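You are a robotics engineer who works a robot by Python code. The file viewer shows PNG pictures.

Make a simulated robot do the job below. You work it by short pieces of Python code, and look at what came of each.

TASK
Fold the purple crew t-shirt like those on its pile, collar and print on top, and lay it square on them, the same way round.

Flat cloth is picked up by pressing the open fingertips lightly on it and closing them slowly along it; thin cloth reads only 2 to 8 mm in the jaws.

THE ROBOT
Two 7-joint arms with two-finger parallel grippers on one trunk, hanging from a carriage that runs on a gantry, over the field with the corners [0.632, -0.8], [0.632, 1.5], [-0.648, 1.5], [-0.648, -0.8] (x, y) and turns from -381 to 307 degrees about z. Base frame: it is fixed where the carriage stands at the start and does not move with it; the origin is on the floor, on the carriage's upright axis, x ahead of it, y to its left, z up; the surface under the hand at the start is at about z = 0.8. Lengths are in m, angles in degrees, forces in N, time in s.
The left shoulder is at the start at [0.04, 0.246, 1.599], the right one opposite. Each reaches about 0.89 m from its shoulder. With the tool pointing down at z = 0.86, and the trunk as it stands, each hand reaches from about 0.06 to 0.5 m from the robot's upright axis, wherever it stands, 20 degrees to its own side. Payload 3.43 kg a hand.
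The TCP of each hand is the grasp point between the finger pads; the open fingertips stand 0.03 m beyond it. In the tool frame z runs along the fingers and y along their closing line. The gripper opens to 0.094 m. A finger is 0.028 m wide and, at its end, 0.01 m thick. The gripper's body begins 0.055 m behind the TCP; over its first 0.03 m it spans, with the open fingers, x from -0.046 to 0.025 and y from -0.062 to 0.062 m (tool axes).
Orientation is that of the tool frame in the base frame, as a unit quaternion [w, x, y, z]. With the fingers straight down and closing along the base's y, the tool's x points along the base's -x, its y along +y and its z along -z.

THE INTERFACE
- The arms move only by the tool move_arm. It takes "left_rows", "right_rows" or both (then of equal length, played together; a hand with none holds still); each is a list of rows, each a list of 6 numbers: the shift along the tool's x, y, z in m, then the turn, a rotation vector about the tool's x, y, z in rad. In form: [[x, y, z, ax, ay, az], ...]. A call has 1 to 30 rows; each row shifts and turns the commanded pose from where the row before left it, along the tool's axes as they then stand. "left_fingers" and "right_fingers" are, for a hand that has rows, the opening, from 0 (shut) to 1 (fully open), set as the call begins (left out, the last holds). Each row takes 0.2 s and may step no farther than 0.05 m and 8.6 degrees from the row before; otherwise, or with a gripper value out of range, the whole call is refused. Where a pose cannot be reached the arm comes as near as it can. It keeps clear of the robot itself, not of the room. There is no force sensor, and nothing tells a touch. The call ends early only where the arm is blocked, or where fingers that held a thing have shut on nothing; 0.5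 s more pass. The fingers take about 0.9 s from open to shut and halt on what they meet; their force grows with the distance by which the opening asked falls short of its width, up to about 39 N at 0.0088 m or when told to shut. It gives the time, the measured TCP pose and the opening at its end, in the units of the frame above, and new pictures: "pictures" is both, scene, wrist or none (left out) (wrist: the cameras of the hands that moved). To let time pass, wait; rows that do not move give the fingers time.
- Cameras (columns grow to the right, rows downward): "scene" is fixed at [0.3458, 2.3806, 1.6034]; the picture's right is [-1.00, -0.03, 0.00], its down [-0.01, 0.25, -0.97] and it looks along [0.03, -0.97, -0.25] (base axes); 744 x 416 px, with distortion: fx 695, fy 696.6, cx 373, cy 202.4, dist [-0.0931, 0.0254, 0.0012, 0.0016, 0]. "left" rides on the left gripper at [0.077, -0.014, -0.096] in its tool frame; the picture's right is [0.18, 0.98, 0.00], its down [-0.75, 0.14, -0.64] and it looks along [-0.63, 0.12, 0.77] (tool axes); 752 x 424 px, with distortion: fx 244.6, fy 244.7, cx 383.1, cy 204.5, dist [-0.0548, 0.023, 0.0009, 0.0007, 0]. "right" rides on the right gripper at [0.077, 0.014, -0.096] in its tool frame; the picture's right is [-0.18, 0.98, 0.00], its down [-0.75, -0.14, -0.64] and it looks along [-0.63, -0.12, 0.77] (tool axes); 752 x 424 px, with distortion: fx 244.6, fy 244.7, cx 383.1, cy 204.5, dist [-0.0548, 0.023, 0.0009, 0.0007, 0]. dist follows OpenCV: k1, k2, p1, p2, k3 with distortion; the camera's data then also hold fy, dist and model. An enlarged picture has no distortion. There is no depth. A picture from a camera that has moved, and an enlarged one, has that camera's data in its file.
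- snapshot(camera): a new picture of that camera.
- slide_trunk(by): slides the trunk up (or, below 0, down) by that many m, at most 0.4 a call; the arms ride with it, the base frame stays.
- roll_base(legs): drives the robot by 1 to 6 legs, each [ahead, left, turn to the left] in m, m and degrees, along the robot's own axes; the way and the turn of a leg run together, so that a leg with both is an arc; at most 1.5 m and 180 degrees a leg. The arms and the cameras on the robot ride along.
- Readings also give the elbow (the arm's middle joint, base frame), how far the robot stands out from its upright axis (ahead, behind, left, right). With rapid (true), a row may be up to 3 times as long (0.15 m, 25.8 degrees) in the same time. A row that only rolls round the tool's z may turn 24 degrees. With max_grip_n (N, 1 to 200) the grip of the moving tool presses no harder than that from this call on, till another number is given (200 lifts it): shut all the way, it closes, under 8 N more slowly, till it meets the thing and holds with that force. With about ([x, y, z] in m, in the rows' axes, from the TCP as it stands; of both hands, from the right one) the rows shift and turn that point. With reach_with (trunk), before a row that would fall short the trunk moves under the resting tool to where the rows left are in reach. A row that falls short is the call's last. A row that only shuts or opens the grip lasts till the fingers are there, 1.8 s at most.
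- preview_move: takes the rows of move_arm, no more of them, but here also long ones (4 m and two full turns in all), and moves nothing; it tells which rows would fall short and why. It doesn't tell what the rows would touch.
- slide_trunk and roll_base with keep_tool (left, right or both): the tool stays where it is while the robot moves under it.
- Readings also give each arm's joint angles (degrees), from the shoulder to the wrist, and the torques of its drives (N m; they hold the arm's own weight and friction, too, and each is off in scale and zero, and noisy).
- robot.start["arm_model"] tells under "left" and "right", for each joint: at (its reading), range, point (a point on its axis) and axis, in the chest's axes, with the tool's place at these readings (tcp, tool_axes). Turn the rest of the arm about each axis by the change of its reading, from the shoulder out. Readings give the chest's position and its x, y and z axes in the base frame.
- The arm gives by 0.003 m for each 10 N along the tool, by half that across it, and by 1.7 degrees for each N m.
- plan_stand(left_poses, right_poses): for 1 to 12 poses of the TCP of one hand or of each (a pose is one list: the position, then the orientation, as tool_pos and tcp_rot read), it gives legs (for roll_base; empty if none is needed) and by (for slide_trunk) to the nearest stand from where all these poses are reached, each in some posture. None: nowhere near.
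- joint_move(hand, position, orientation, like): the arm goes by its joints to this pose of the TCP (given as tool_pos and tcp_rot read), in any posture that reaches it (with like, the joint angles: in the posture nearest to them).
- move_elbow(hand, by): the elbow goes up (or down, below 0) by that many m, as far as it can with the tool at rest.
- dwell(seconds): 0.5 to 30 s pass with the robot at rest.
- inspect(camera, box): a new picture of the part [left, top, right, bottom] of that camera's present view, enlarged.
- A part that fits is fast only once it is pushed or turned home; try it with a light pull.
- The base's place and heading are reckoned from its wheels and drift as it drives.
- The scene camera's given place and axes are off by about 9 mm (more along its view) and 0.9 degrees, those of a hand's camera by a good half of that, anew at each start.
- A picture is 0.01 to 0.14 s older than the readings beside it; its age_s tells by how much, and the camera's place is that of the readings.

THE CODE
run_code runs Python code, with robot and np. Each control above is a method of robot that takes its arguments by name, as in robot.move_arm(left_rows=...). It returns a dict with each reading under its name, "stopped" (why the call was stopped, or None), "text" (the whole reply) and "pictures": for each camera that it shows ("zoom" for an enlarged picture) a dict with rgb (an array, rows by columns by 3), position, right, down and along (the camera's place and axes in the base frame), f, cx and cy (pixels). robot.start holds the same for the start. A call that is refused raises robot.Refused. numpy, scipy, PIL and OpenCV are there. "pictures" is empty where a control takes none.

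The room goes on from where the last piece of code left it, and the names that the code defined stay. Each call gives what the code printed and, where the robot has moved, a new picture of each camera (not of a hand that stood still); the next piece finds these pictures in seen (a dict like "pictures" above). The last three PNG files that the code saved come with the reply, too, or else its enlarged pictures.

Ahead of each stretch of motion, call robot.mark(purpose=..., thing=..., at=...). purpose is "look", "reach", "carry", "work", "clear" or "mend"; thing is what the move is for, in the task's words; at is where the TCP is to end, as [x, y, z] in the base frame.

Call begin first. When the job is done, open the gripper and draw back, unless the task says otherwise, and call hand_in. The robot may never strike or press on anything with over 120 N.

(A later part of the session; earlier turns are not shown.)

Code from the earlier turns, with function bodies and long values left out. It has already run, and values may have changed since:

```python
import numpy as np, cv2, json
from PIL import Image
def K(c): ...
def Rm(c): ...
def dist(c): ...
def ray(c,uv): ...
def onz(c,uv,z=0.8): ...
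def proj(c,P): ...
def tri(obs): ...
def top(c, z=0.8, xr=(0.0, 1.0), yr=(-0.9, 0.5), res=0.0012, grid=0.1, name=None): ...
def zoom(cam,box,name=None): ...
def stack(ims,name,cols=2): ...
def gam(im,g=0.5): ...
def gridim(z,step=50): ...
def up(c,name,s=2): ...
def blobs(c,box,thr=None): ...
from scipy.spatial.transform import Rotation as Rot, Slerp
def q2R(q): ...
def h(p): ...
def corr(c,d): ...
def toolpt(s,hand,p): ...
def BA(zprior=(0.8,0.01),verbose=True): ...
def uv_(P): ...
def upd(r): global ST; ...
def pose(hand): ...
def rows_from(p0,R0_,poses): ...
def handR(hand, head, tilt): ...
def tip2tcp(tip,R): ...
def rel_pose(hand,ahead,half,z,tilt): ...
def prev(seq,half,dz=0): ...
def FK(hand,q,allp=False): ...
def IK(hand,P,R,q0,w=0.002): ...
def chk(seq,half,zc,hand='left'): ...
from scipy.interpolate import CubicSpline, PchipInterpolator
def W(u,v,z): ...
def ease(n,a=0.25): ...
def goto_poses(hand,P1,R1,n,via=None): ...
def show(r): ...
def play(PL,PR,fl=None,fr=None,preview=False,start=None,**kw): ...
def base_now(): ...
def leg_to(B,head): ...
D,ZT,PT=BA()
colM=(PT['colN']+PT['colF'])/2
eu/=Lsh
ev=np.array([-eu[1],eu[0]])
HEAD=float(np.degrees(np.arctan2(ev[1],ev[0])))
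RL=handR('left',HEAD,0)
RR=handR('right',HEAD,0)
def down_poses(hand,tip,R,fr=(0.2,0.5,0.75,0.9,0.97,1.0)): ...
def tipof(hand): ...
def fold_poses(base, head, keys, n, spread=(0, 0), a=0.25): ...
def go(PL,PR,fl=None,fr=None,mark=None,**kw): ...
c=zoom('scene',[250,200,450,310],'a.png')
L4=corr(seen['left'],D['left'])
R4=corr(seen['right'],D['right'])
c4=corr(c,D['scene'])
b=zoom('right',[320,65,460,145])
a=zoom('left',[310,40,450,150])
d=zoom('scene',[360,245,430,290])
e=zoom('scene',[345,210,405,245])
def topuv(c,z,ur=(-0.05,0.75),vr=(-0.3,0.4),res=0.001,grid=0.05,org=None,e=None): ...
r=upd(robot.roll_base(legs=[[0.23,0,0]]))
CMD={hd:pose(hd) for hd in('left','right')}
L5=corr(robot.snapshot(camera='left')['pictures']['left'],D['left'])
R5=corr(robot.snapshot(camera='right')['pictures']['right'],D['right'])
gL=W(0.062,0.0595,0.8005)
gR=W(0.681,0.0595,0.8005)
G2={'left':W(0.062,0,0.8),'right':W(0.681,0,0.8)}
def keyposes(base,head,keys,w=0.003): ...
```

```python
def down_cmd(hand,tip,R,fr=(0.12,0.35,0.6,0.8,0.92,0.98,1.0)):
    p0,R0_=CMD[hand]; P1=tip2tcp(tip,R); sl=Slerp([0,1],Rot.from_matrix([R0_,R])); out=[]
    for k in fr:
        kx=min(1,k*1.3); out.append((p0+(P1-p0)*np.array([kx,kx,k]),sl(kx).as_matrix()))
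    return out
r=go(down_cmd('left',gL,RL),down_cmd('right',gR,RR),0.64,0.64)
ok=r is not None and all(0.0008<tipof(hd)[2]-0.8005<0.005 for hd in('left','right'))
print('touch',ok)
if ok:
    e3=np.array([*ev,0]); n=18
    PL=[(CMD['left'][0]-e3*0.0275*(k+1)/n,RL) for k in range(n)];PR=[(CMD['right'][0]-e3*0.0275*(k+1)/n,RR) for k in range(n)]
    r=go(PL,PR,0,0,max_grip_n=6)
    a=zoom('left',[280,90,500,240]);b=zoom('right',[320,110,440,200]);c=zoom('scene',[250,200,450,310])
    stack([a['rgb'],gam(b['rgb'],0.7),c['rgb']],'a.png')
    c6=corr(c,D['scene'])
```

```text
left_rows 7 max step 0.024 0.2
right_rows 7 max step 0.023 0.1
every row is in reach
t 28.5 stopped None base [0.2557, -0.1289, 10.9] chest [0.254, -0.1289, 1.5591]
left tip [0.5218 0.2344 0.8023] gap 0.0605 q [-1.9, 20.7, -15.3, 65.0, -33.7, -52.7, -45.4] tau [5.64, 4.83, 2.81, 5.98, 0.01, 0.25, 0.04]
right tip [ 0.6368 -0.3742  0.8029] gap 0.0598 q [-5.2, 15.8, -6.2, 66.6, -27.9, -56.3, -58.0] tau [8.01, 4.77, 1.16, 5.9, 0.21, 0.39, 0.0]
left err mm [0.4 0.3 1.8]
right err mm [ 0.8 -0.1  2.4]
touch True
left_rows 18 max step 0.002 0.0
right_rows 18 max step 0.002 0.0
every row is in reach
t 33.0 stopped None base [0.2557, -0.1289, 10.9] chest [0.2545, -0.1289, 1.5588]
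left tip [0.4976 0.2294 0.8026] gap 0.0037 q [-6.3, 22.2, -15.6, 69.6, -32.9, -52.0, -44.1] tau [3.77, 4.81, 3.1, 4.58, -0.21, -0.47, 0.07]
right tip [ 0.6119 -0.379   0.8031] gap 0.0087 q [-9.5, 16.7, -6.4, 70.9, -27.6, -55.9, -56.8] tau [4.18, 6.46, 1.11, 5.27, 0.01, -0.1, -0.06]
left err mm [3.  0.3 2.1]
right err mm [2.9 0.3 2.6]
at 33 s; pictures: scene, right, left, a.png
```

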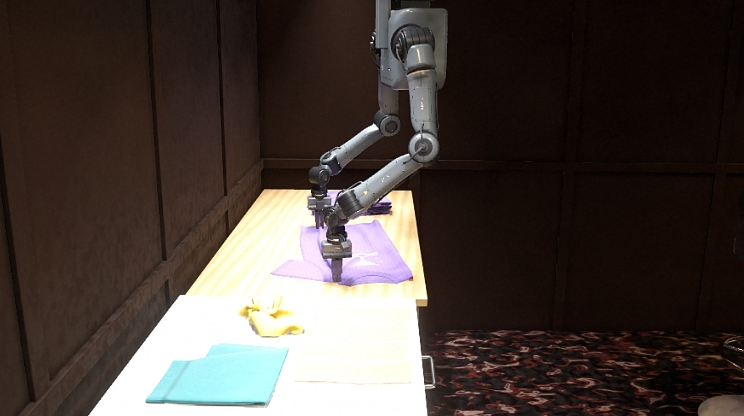

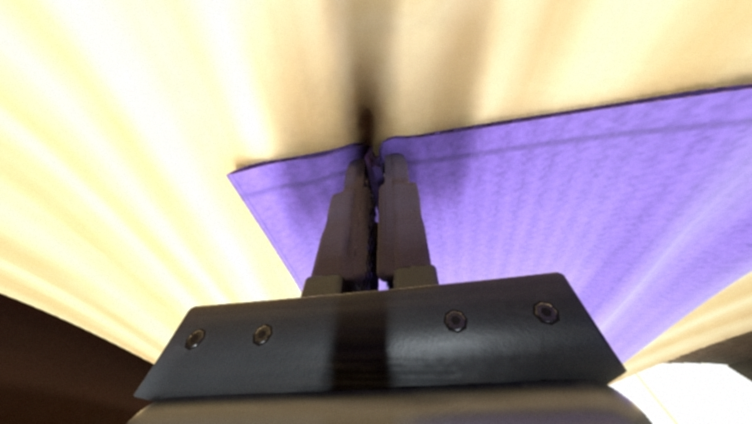

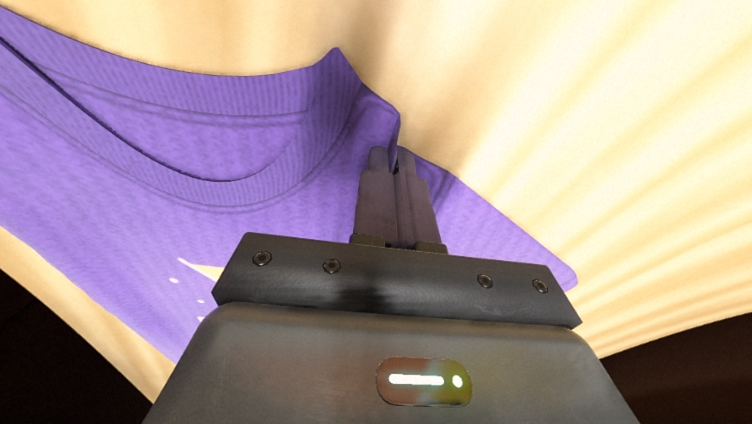

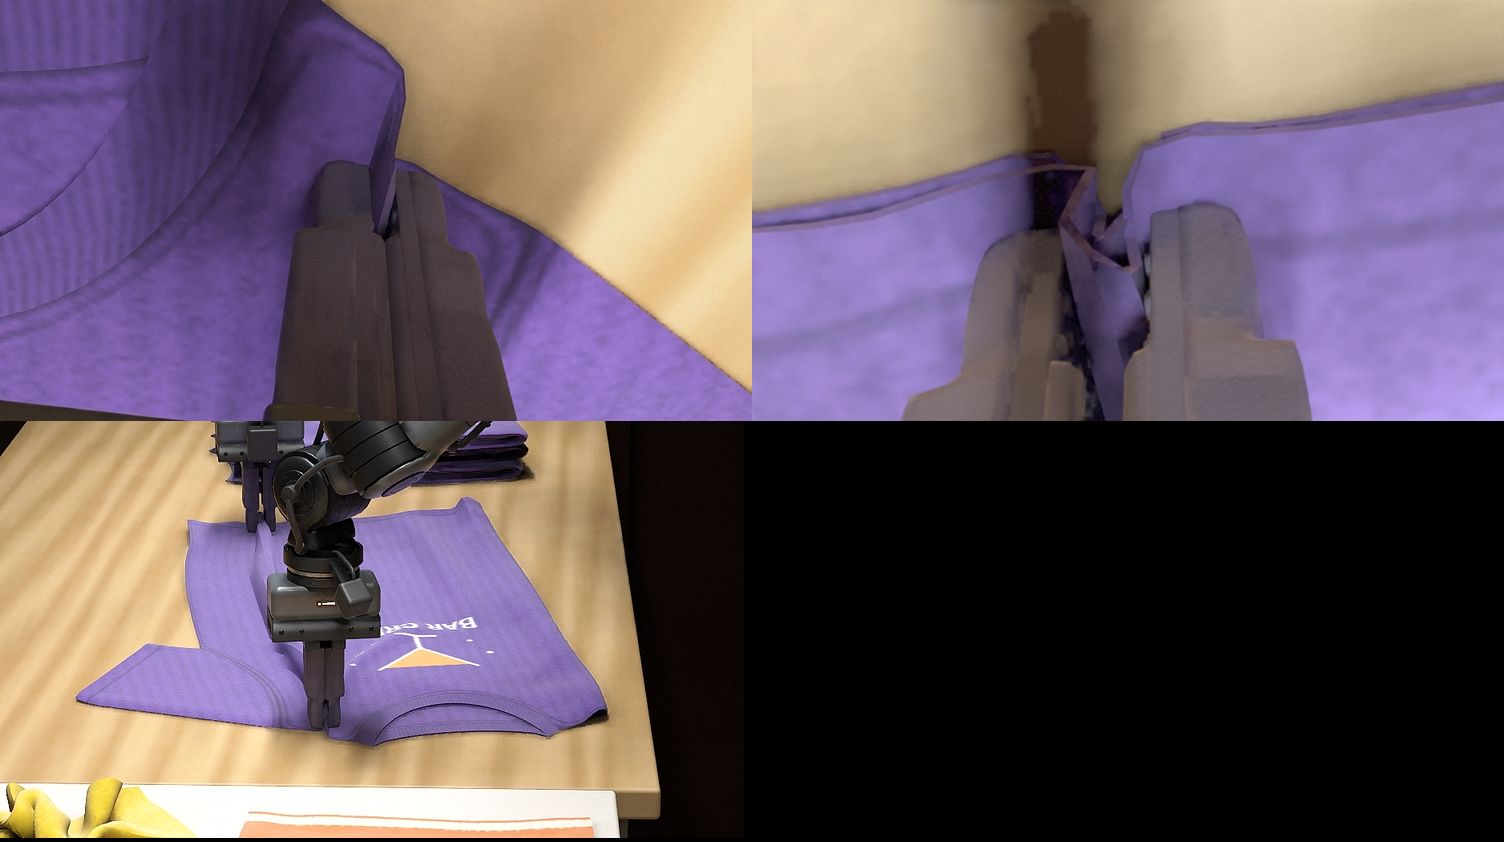

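```python
b=zoom('right',[335,125,415,200]); s_=robot.snapshot(camera='right'); print({k:s_[k] for k in s_ if 'gap' in k or k=='t'})
d=zoom('scene',[285,215,365,275])
stack([cv2.resize(gam(b['rgb'],0.55),None,fx=1.8,fy=1.8,interpolation=cv2.INTER_CUBIC)[:,300:1050],cv2.resize(d['rgb'],None,fx=1.8,fy=1.8,interpolation=cv2.INTER_CUBIC)[:,200:950]],'a.png')
R6=corr(s_['pictures']['right'],D['right']);L6=corr(seen['left'],D['left'])
print('hemF',uv_(onz(R6,(226,175),0.803)),'colF',uv_(onz(L6,(337,46),0.803)))
```

```text
{}
hemF [0.6974 0.1248] colF [0.0018 0.0009]
at 33 s; pictures: a.png
```

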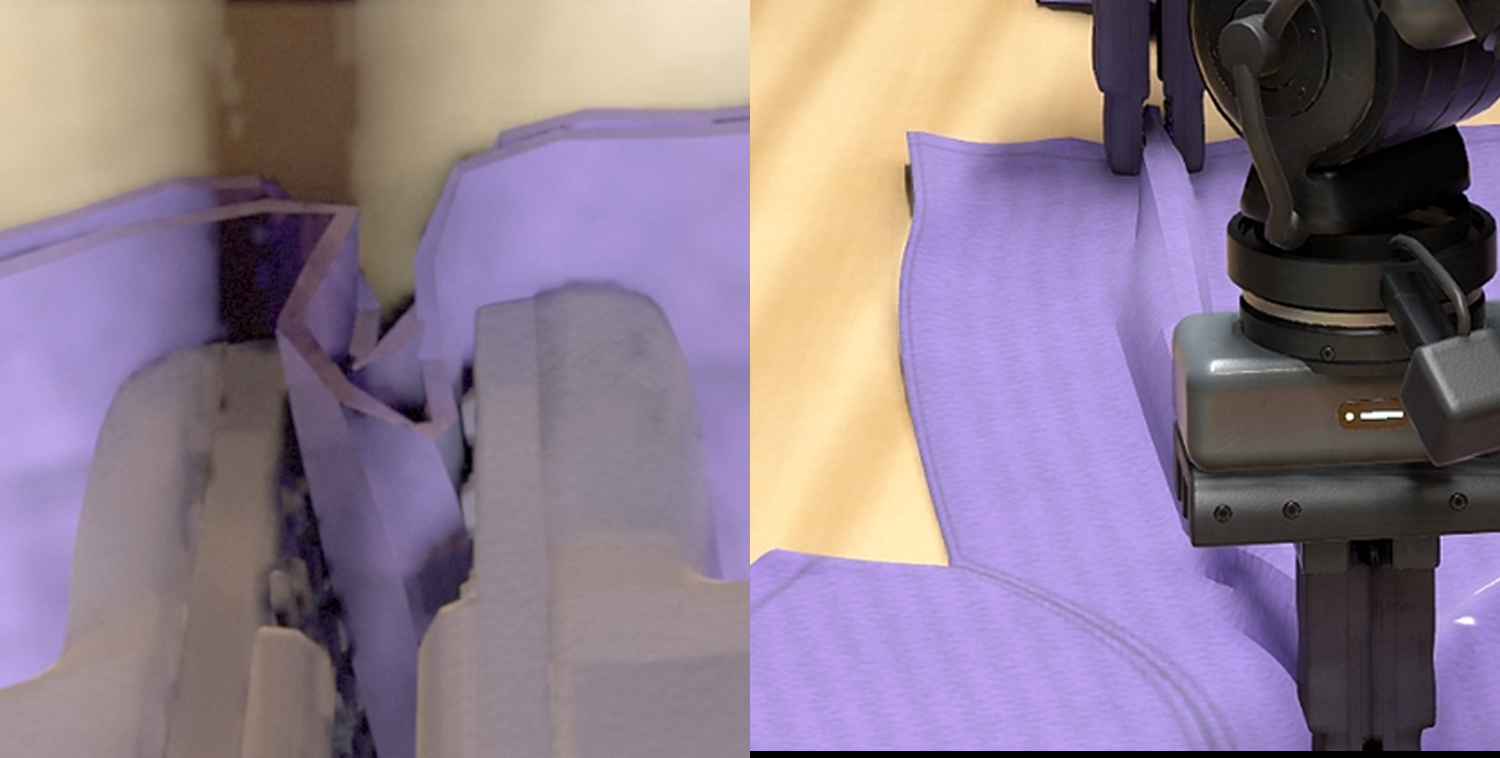

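```python
PL,PR=fold_poses(G2,HEAD,[(0.032,0.8005,0),(0.013,0.835,0),(-0.085,0.94,-3),(-0.19,1.033,-6)],15,spread=(0,0.003))
PL=[CMD['left']]*2+PL;PR=[CMD['right']]*2+PR
r=go(PL,PR,0,0,mark=('work','purple crew t-shirt: fold the far side under'),max_grip_n=25)
c=zoom('scene',[290,195,450,305]);a=zoom('left',[290,20,510,250]);b=zoom('right',[280,40,480,200]);d=zoom('scene',[340,240,420,295])
stack([gam(c['rgb'],0.7),gam(a['rgb'],0.7),gam(b['rgb'],0.7),gam(d['rgb'],0.7)],'a.png')
```

```text
left_rows 17 max step 0.027 0.7
right_rows 17 max step 0.027 0.7
every row is in reach
t 38.1 stopped None base [0.2557, -0.1289, 10.9] chest [0.2541, -0.1289, 1.5581]
left tip [0.2769 0.1913 1.0334] gap 0.004 q [-47.8, 48.9, -0.2, 134.0, -75.6, -54.9, 19.9] tau [-2.95, 6.69, 3.82, 6.31, -0.29, -0.05, 0.0]
right tip [ 0.3915 -0.4222  1.0327] gap 0.004 q [-36.8, 72.8, -25.4, 135.0, -52.5, -49.0, 26.8] tau [1.05, 11.65, 2.05, 6.02, -0.3, -0.04, 0.01]
left err mm [1.1 0.3 0.4]
right err mm [ 0.1  0.9 -0.3]
at 38 s; pictures: scene, right, left, a.png
```

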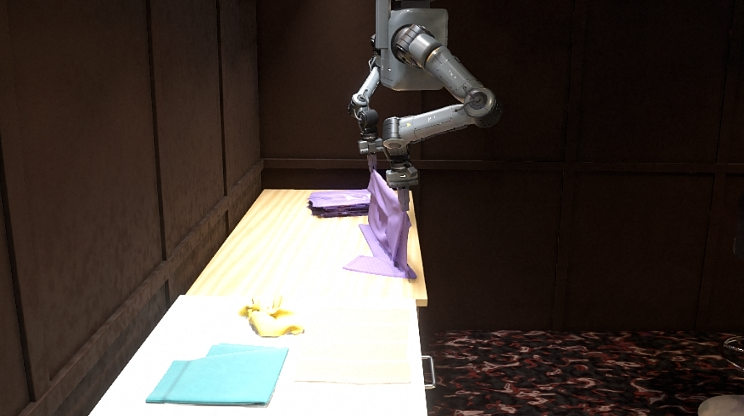

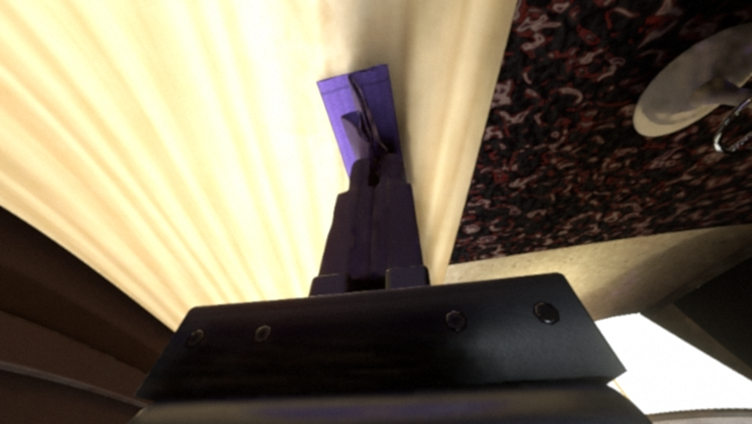

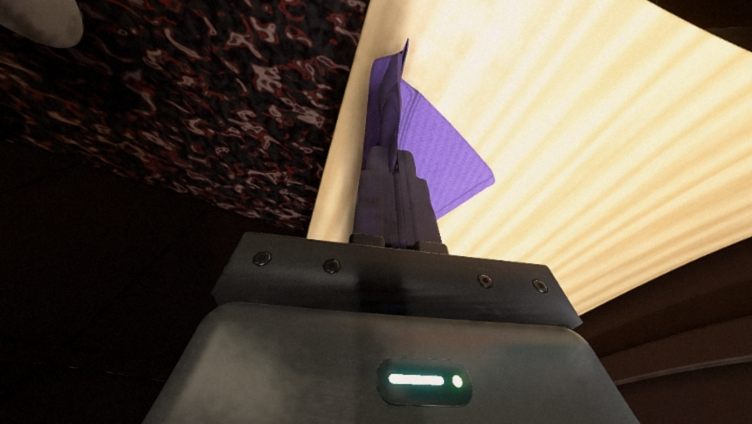

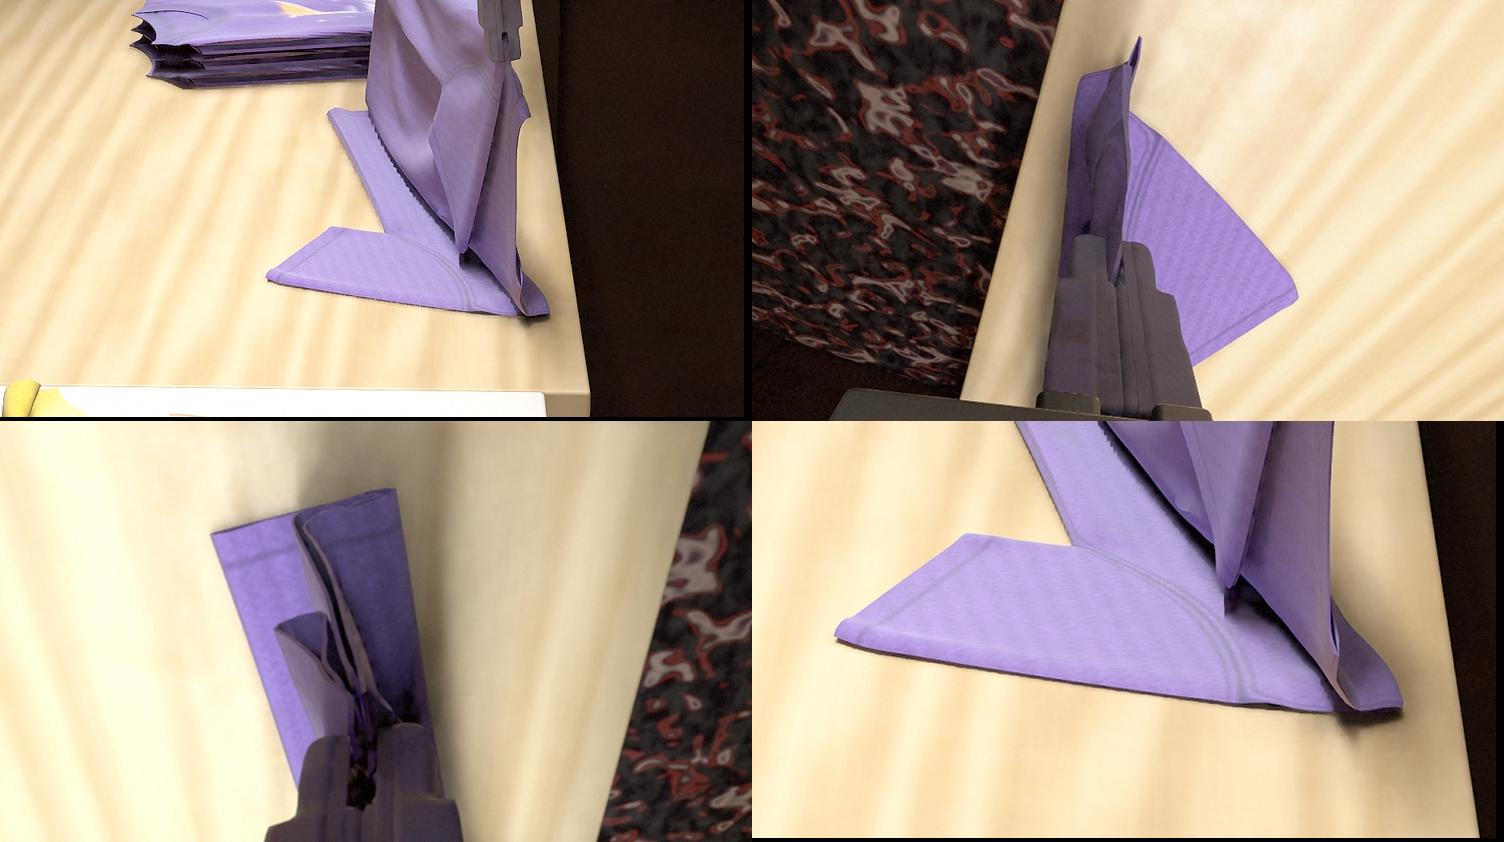

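```python
def on_u(c,uv,u):
    d_=ray(c,uv); o=np.array(c['position']); t=(u-(o[:2]-colM[:2])@eu)/(d_[:2]@eu); P=o+t*d_; return uv_(P),P[2].round(4)
dC=corr(d,D['scene'])
print('tip2',on_u(dC,(478,167),0.173),'tip1',uv_(onz(dC,(83,218),0.802)),'fold1',uv_(onz(dC,(651,285),0.804)),'shadow',uv_(onz(dC,(478,190),0.804)))
R7=corr(seen['right'],D['right']);print(uv_(onz(R7,(387,64),0.805)),uv_(onz(R7,(317,81),0.802)))
e=zoom('scene',[350,160,430,290]); Image.fromarray(cv2.resize(gam(e['rgb'],0.8),None,fx=2,fy=2,interpolation=cv2.INTER_CUBIC)).save('a.png')
```

```text
tip2 (array([ 0.173 , -0.1781]), np.float64(0.817)) tip1 [0.174  0.0047] fold1 [ 0.0428 -0.2295] shadow [ 0.178  -0.1792]
[ 0.6991 -0.2215] [ 0.698  -0.1285]
at 39 s; pictures: a.png
```

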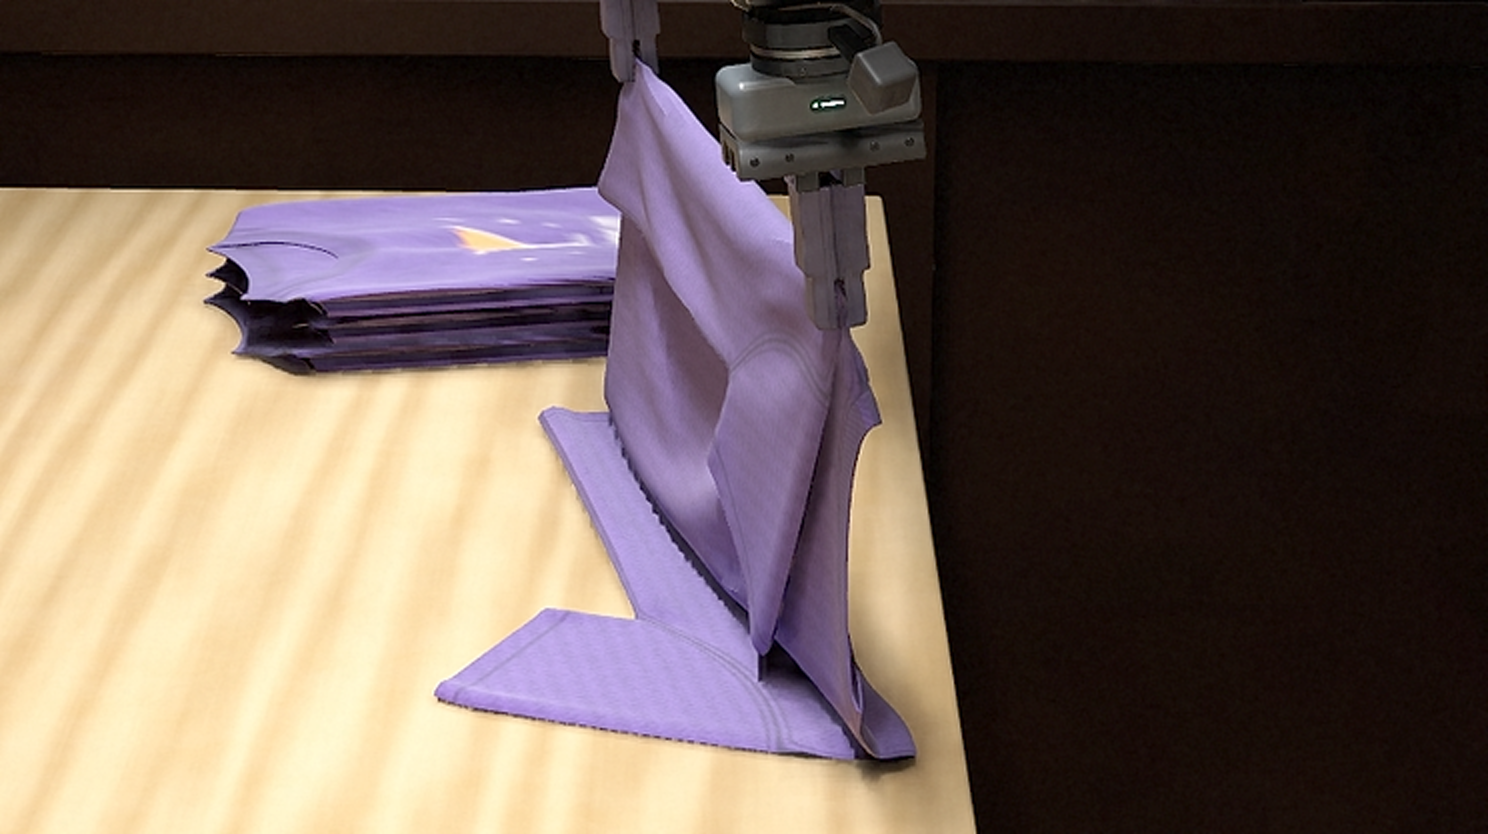

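```python
PL,PR=fold_poses(G2,HEAD,[(-0.19,1.033,-6),(-0.177,1.015,-8),(-0.138,0.985,-13),(-0.06,0.904,-25),(-0.008,0.848,-36),(0.033,0.821,-40)],18,spread=(0.003,0.003))
r=go(PL,PR,0,0,mark=('work','purple crew t-shirt: fold the far side under'))
c=zoom('scene',[280,205,440,295]);a=zoom('left',[250,30,470,200]);b=zoom('right',[320,60,520,200]);d=zoom('scene',[300,245,380,295])
stack([gam(c['rgb'],0.8),gam(a['rgb'],0.7),gam(b['rgb'],0.7),gam(d['rgb'],0.7)],'a.png')
```

```text
left_rows 18 max step 0.023 3.3
right_rows 18 max step 0.023 3.3
every row is in reach
t 44.0 stopped None base [0.2557, -0.1289, 10.9] chest [0.2541, -0.129, 1.5587]
left tip [0.4951 0.2316 0.8209] gap 0.004 q [30.3, 6.0, 0.4, 10.1, -9.1, -80.3, -87.1] tau [13.74, 2.29, 0.8, 5.09, -0.15, -0.79, 0.07]
right tip [ 0.6109 -0.3821  0.8209] gap 0.004 q [30.2, 7.1, 1.0, 9.9, -11.4, -80.0, -85.5] tau [17.34, 4.26, 0.06, 5.0, 0.03, -0.66, -0.03]
left err mm [ 0.2 -0.7 -0.1]
right err mm [ 0.4 -0.3 -0.1]
at 44 s; pictures: scene, right, left, a.png
```

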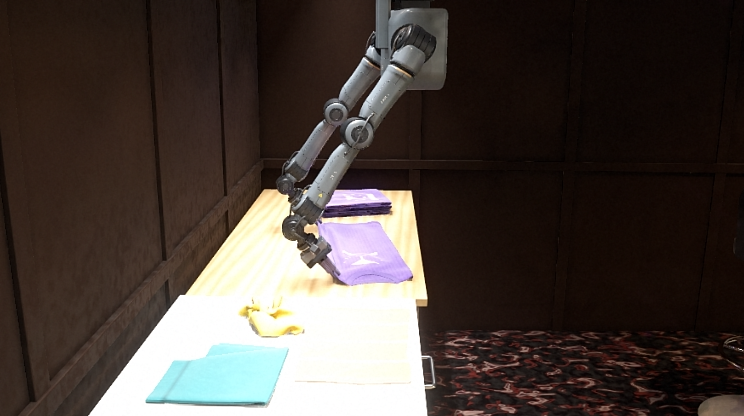

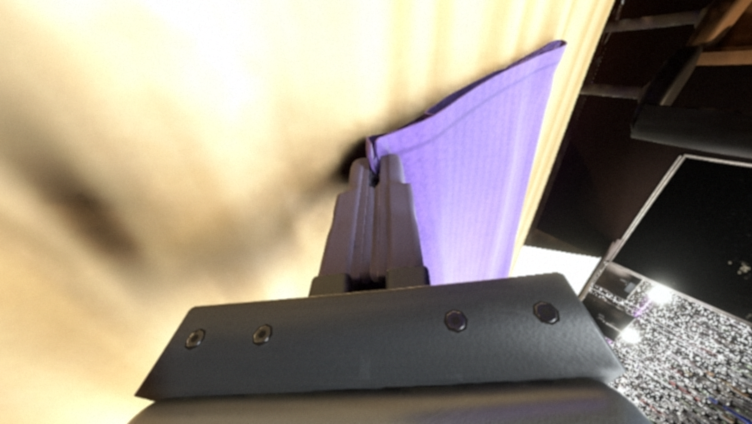

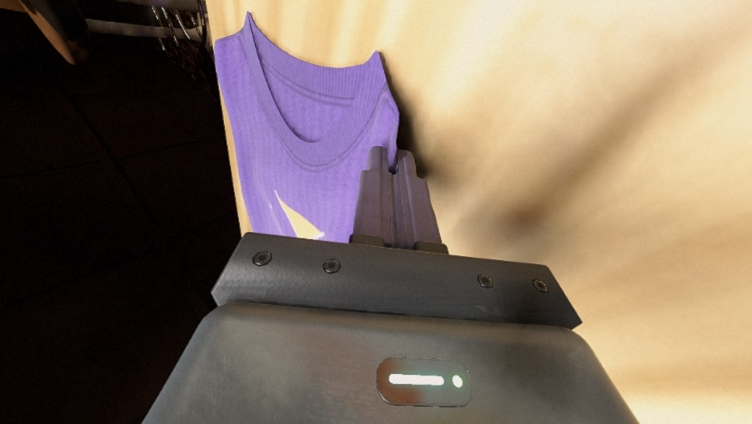

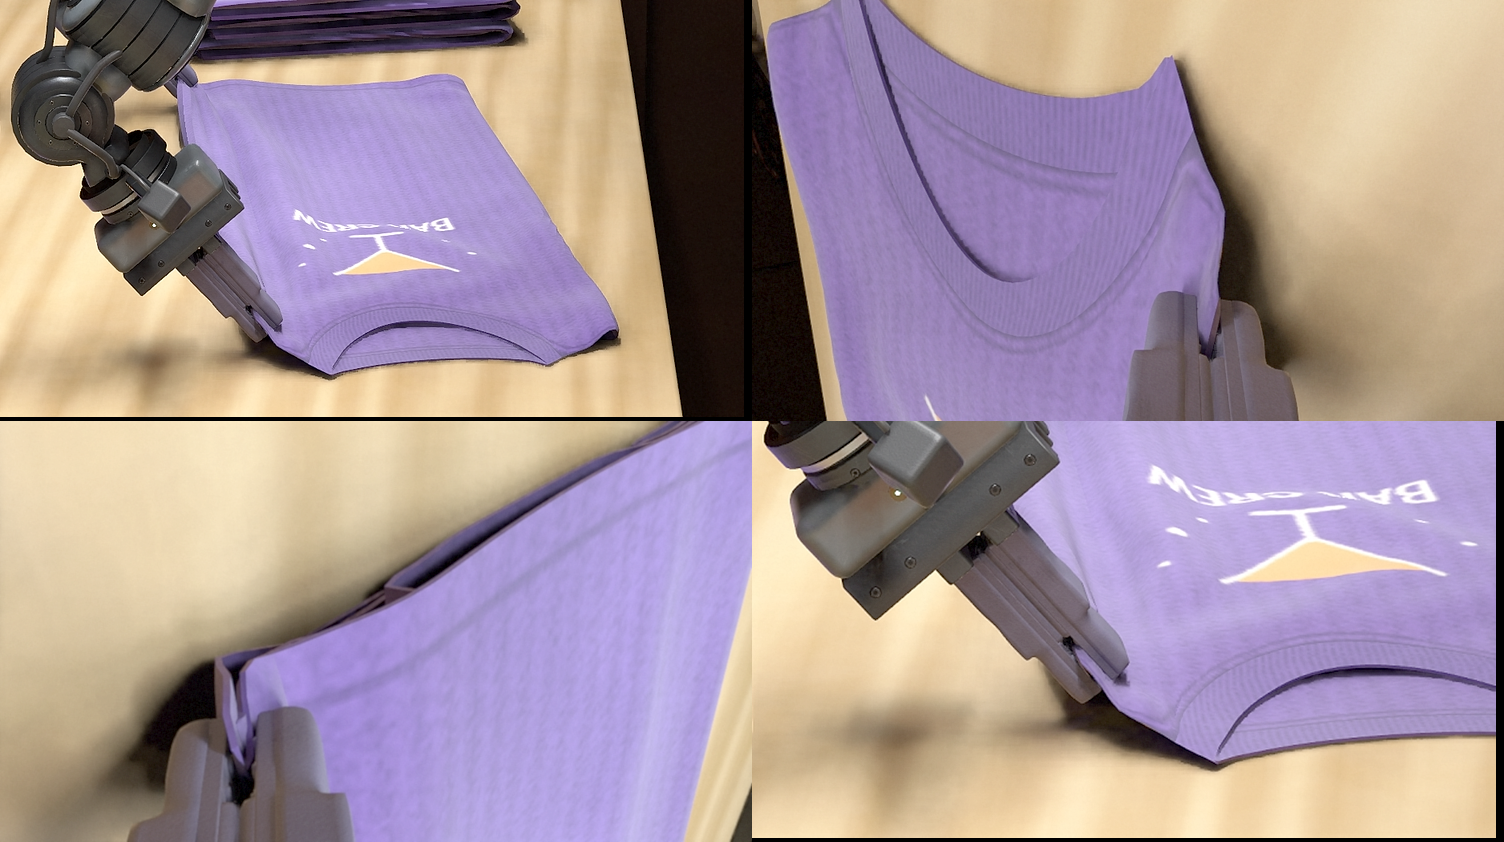

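```python
def spline_poses(hand,keys,n,head,a=0.25,tiltw=0.001):
    # keys: list of (tip xyz, tilt)
    Pk=np.array([[*k[0],k[1]] for k in keys],float)
    d=np.concatenate([[0],np.cumsum(np.linalg.norm(np.diff(Pk*[1,1,1,tiltw],axis=0),axis=1))]); d/=d[-1]
    sp=PchipInterpolator(d,Pk); out=[]
    for k in ease(n,a):
        v=sp(min(k,1)); R=handR(hand,head,v[3]); out.append((tip2tcp(v[:3],R),R))
    return out
bc,bh=base_now(); ub,vb=uv_(bc); print(ub,vb)
P={}
for hd,u0,u1 in(('left',0.059,ub-0.118),('right',0.684,ub+0.118)):
    keys=[(W(u0,0.033,0.821),-40),(W(u0,0.055,0.847),-40),(W(u0+0.12*(u1-u0),0.058,0.88),-28),(W(u0+0.55*(u1-u0),0.045,0.905),-12),(W(u1,vb+0.30,0.91),0)]
    P[hd]=[CMD[hd]]*2+spline_poses(hd,keys,13,HEAD)
r=go(P['left'],P['right'],0.3,0.3,mark=('clear','purple crew t-shirt, far fold'))
print(r['stands out'],r['left_elbow'],r['right_elbow'])
c=zoom('scene',[280,205,440,295],'a.png')
```

```text
0.3695 -0.2704
left_rows 15 max step 0.027 8.1
right_rows 15 max step 0.028 8.3
every row is in reach
t 49.2 stopped None base [0.2558, -0.1289, 10.9] chest [0.2541, -0.1289, 1.5591]
left tip [0.5273 0.0415 0.9102] gap 0.0279 q [-12.8, 7.9, -24.9, 94.9, -10.8, -80.0, -53.8] tau [4.31, -2.11, 0.84, 8.87, -0.17, 0.04, -0.04]
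right tip [ 0.5715 -0.1894  0.9105] gap 0.0279 q [-11.7, 9.6, -23.9, 94.7, -23.2, -79.3, -41.4] tau [5.91, -1.04, 0.25, 9.32, -0.04, 0.0, -0.04]
left err mm [ 0.3 -0.9  0.2]
right err mm [ 0.8 -0.1  0.5]
[0.36, 0.09, 0.35, 0.36] [0.194, 0.145, 1.224] [0.309, -0.414, 1.224]
at 49 s; pictures: scene, right, left, a.png
```

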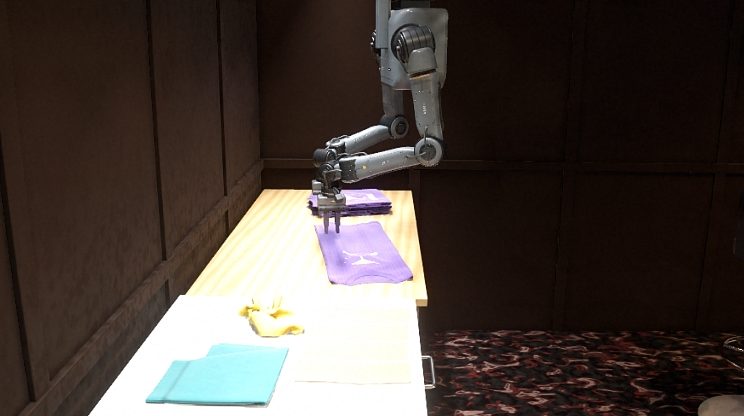

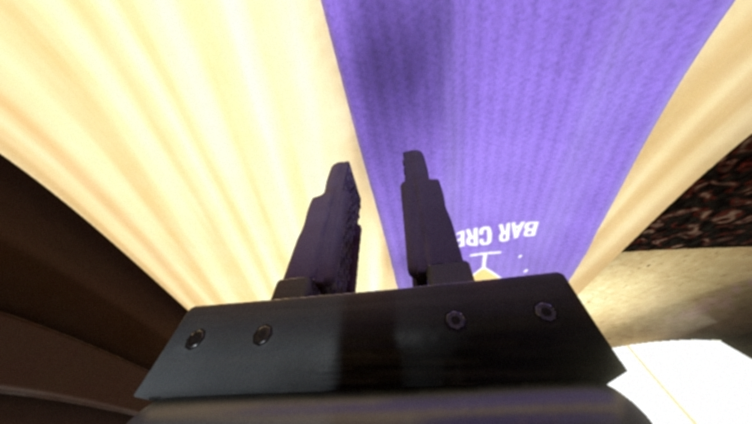

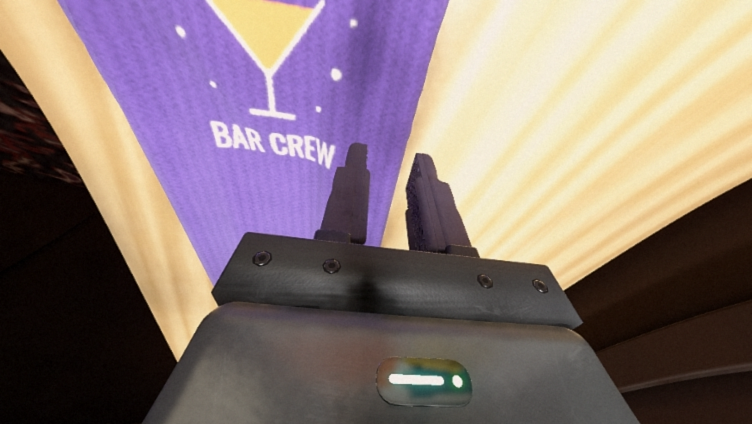

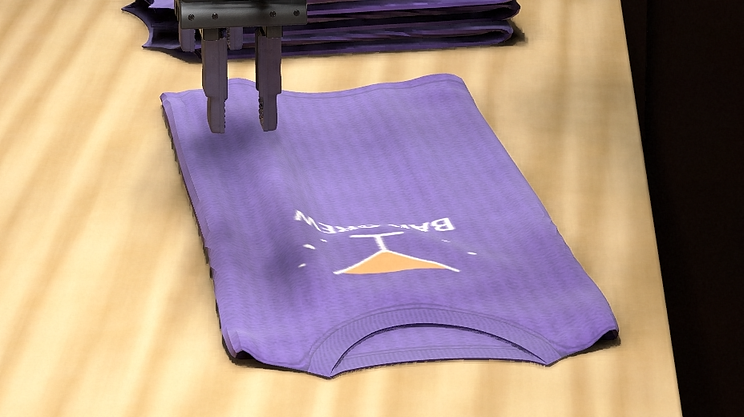

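```python
L8=corr(seen['left'],D['left']);R8=corr(seen['right'],D['right']);c8=corr(c,D['scene'])
stack([topuv(L8,0.808,ur=(0.1,0.7),vr=(-0.3,0.15),res=0.0008),topuv(R8,0.808,ur=(0.1,0.7),vr=(-0.3,0.15),res=0.0008),topuv(c8,0.808,ur=(-0.02,0.73),vr=(-0.3,0.15))],'a.png')
for n,p,z in [('colF',(330,377),.802),('colN',(549,365),.802),('shF',(227,352),.809),('shN',(619,335),.807),('hemF',(161,97),.811),('hemN',(462,79),.807)]: print(n,uv_(onz(c8,p,z)))
# reach check, in the robot's present frame
b3={'left':W(ub-0.118,vb,0.8),'right':W(ub+0.118,vb,0.8)}
for T in (20,30,40):
    keys=[(0.30,0.803,0),(0.32,0.86,3),(0.40,0.97,T*0.4),(0.47,1.08,T*0.7),(0.50,1.22,T),(0.58,1.22,T),(0.56,1.18,T),(0.42,1.03,(T+45)/2),(0.30,0.91,45),(0.26,0.875,45),(0.235,0.90,45),(0.20,0.98,30)]
    play(*keyposes(b3,HEAD,keys,0.002),preview=True,start=CMD)
```

```text
colF [ 0.0014 -0.0028]
colN [ 0.0003 -0.1575]
shF [0.0428 0.0644]
shN [ 0.0384 -0.2163]
hemF [0.689  0.0552]
hemN [ 0.72   -0.2237]
left_rows 12 max step 0.211 15.0
right_rows 12 max step 0.211 15.0
every row is in reach
left_rows 12 max step 0.209 15.0
right_rows 12 max step 0.209 15.0
every row is in reach
left_rows 12 max step 0.206 15.0
right_rows 12 max step 0.206 15.0
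every row is in reach
at 49 s; pictures: scene, a.png
```

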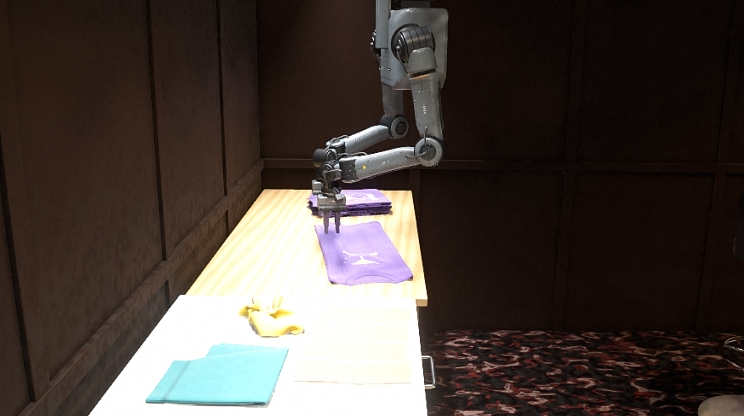

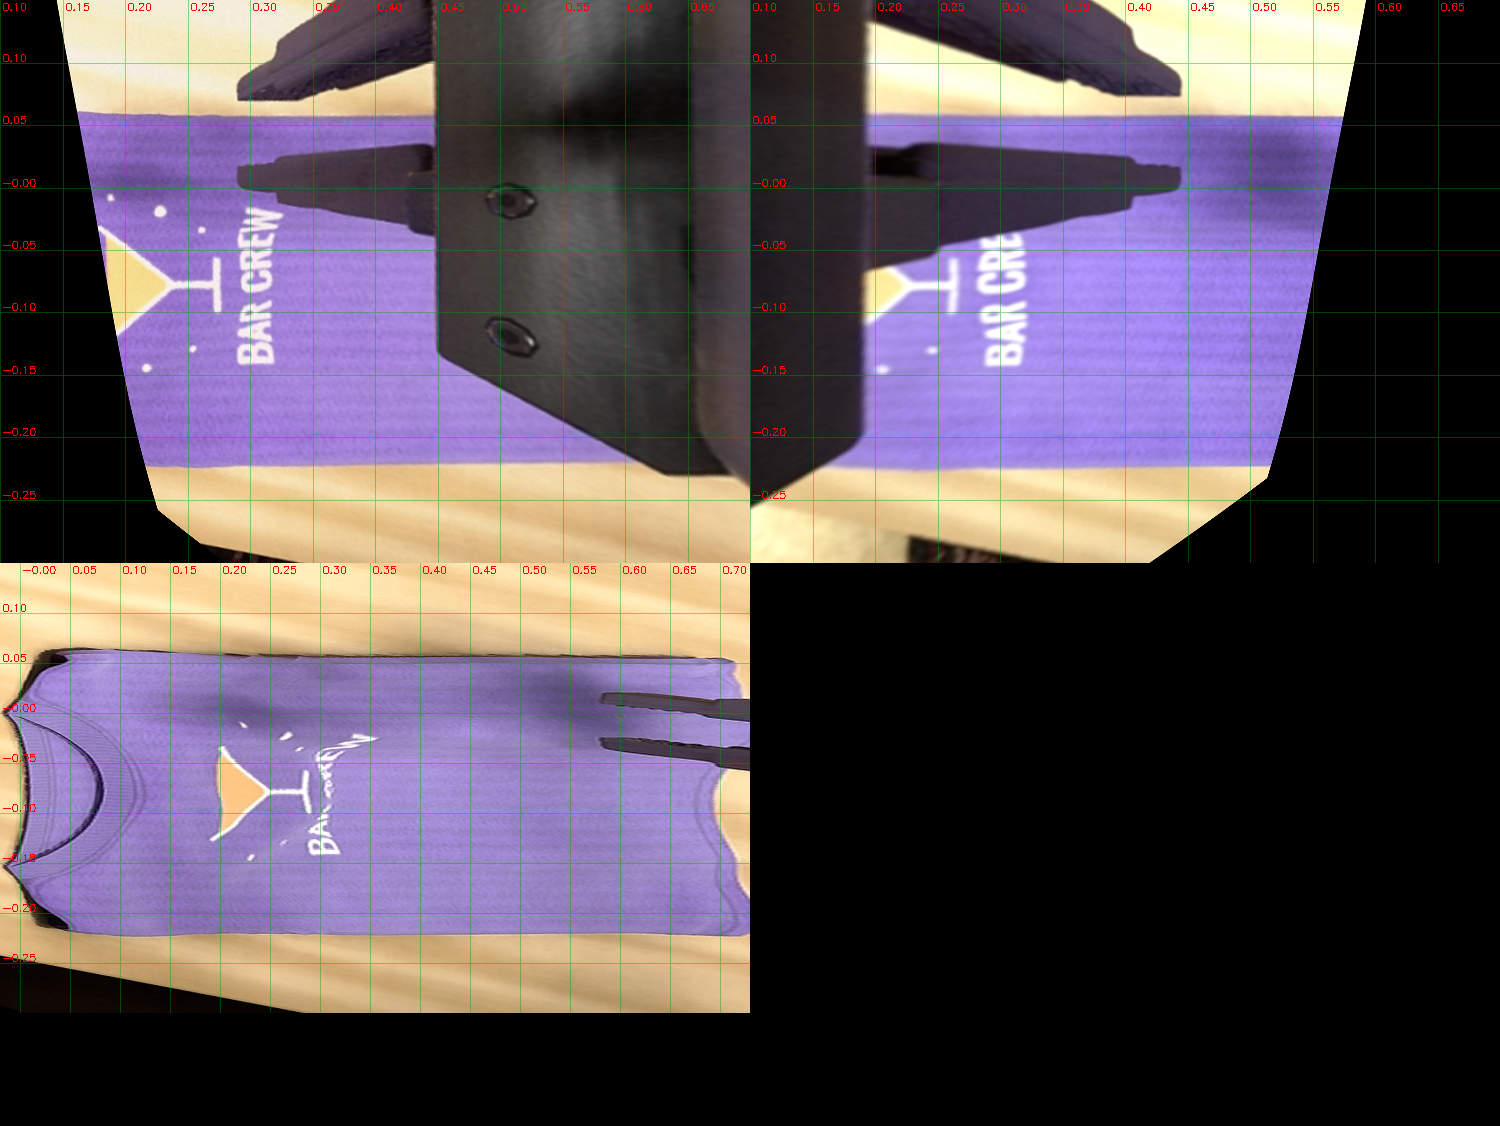

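```python
UF=0.366; VC=-0.0815; H3=HEAD+90
B=W(UF+0.30,VC,0)[:2]; leg=leg_to(B,H3); print(B,leg)
robot.mark(purpose='reach',thing='purple crew t-shirt, both edges at mid-length',at=[float(a) for a in W(UF,VC-0.118,0.835)])
r=upd(robot.roll_base(legs=[leg])); show(r); print(base_now())
CMD={hd:pose(hd) for hd in('left','right')}
L9=corr(robot.snapshot(camera='left')['pictures']['left'],D['left']);R9=corr(robot.snapshot(camera='right')['pictures']['right'],D['right'])
stack([topuv(L9,0.808,ur=(-0.02,0.73),vr=(-0.3,0.15)),topuv(R9,0.808,ur=(-0.02,0.73),vr=(-0.3,0.15))],'b.png')
print(uv_(tipof('left')),uv_(tipof('right')))
```

```text
[ 0.49459625 -0.38541621] [-0.0853257727755339, -0.3808813959081246, 89.74872945155876]
t 57.0 stopped stopped in leg 1: the robot was blocked (the scanner: something stands in the base's way); the commanded pose is now the measured one base [0.4114, -0.3689, 82.5] chest [0.4142, -0.3661, 1.5591]
left tip [ 0.3386 -0.0525  0.9102] gap 0.0279 q [-12.7, 7.9, -24.8, 94.9, -10.8, -80.0, -53.8] tau [3.73, -2.09, 0.46, 8.97, -0.14, -0.06, 0.0]
right tip [ 0.5718 -0.084   0.9105] gap 0.0279 q [-11.6, 9.6, -23.9, 94.7, -23.2, -79.3, -41.4] tau [5.91, -0.72, 0.22, 9.41, -0.03, -0.02, -0.02]
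(array([ 0.4142, -0.3661]), np.float64(82.4897910210778))
[ 0.31   -0.1733] [0.3841 0.0501]
at 57 s; pictures: scene, right, left, b.png
```

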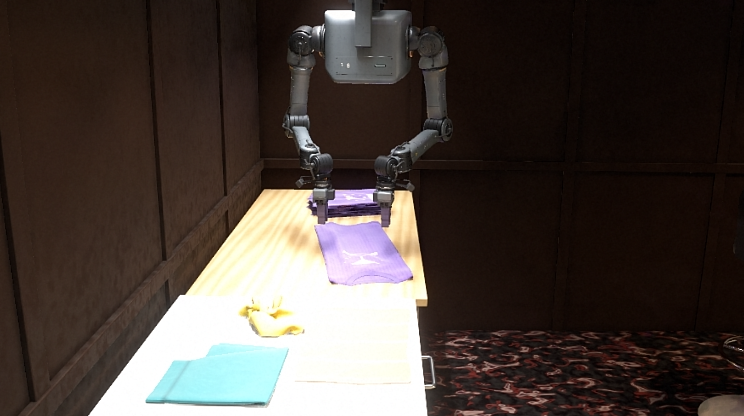

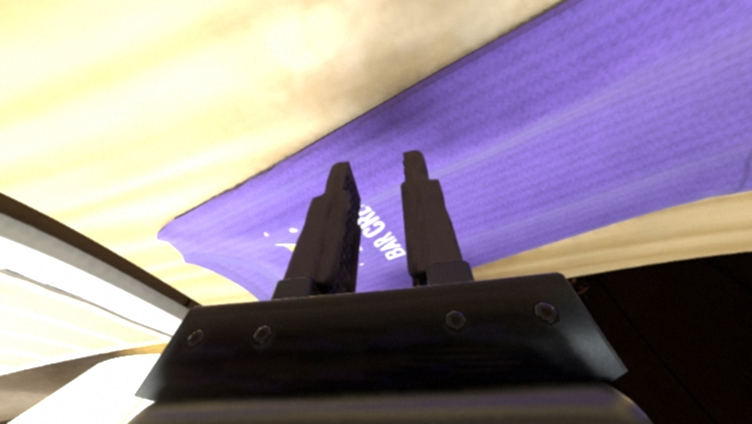

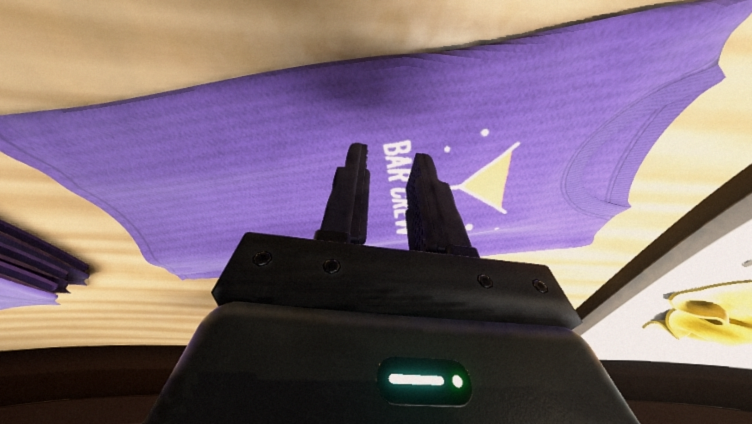

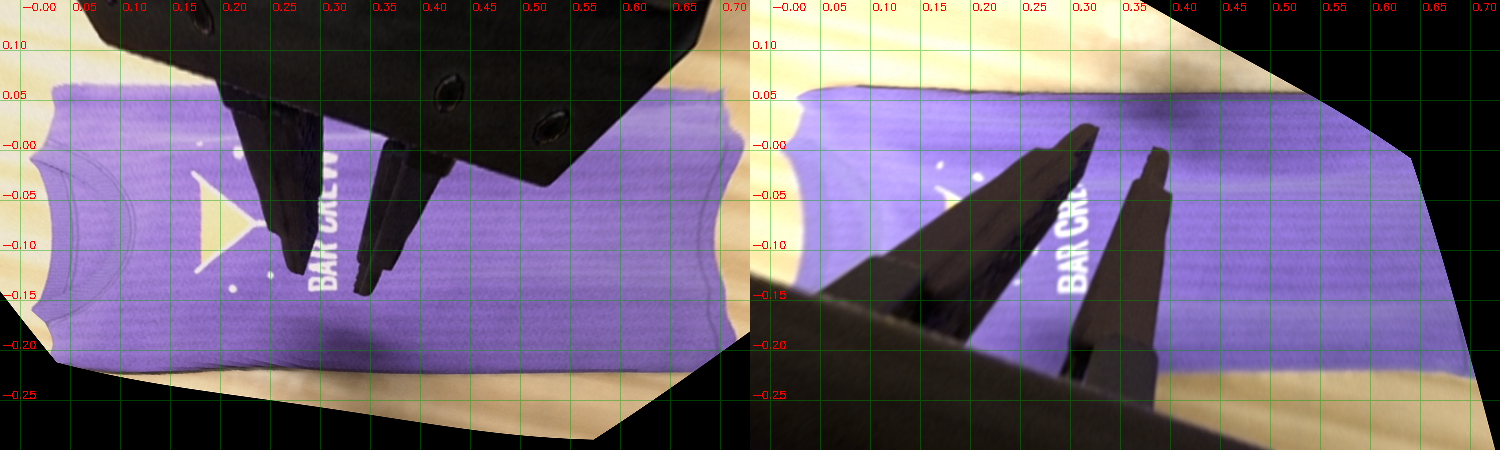

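```python
print(r['stands out'],r['left_elbow'],r['right_elbow'])
G3={'left':W(UF,VC-0.118,0.8),'right':W(UF,VC+0.118,0.8)}
for T in (20,30):
    keys=[(0,0.88,0),(0.0,0.803,0),(0.02,0.86,3),(0.10,0.97,T*0.4),(0.17,1.08,T*0.7),(0.20,1.22,T),(0.28,1.22,T),(0.26,1.18,T),(0.12,1.03,(T+45)/2),(0.0,0.91,45),(-0.04,0.875,45),(-0.065,0.90,45),(-0.10,0.98,30)]
    play(*keyposes(G3,H3,keys,0.002),preview=True,start=CMD)
a=zoom('scene',[220,0,520,168],'a.png')
```

```text
[0.36, 0.09, 0.35, 0.36] [0.136, -0.336, 1.224] [0.702, -0.404, 1.224]
left_rows 13 max step 0.211 18.6
right_rows 13 max step 0.211 18.6
every row is in reach
left_rows 13 max step 0.209 18.6
right_rows 13 max step 0.209 18.6
every row is in reach
at 57 s; pictures: scene, a.png
```

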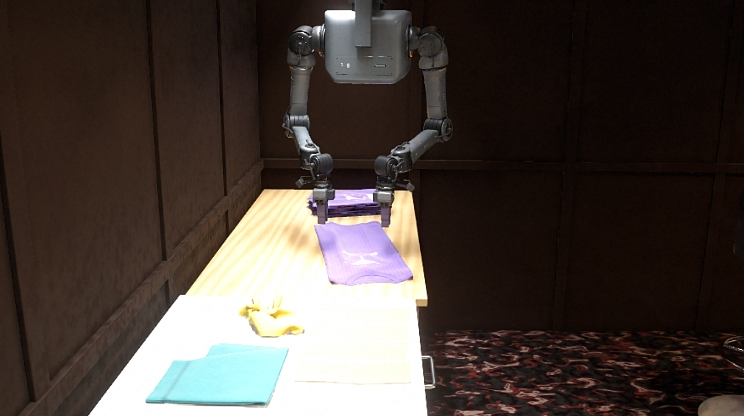

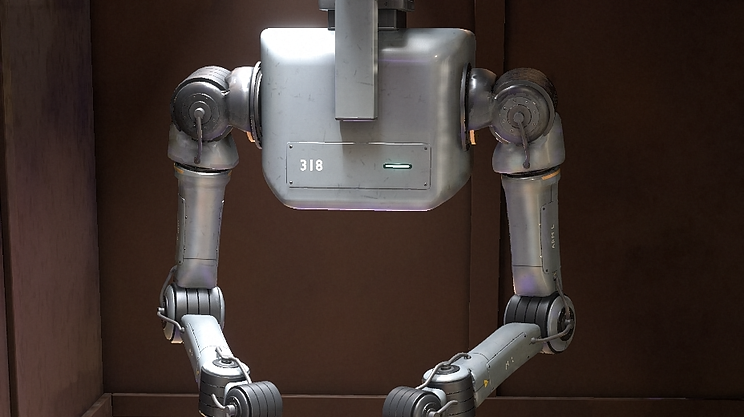

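```python
RL3=handR('left',H3,0);RR3=handR('right',H3,0)
gL=W(UF,VC-0.118,0.8022);gR=W(UF,VC+0.118,0.8022)
def down2(hand,tip,R):
    p0,R0_=CMD[hand]; P1=tip2tcp(tip,R); sl=Slerp([0,1],Rot.from_matrix([R0_,R])); out=[]
    for kx,kz in zip((0.12,0.36,0.62,0.84,0.97,1,1,1,1),(0.04,0.16,0.34,0.54,0.72,0.86,0.94,0.985,1)):
        out.append((p0+(P1-p0)*np.array([kx,kx,kz]),sl(kx).as_matrix()))
    return out
r=go(down2('left',gL,RL3),down2('right',gR,RR3),0.71,0.71,mark=('reach','purple crew t-shirt, both edges at mid-length'))
c=zoom('scene',[300,205,430,290],'a.png')
```

```text
left_rows 9 max step 0.026 4.8
right_rows 9 max step 0.022 4.8
every row is in reach
t 59.0 stopped None base [0.4114, -0.369, 82.5] chest [0.4141, -0.3662, 1.5595]
left tip [ 0.3235 -0.1127  0.805 ] gap 0.067 q [-14.7, 8.2, -30.2, 78.0, 1.4, -61.1, -41.7] tau [1.28, -1.29, -0.06, 5.85, -0.05, 0.36, 0.03]
right tip [ 0.5549 -0.0684  0.8043] gap 0.0667 q [3.0, 10.5, -40.5, 65.8, -19.9, -59.8, -50.4] tau [8.46, -0.92, 0.97, 5.24, 0.08, 0.3, -0.06]
left err mm [ 0.3 -0.4  2.8]
right err mm [-0.3  0.3  2.1]
at 59 s; pictures: scene, right, left, a.png
```

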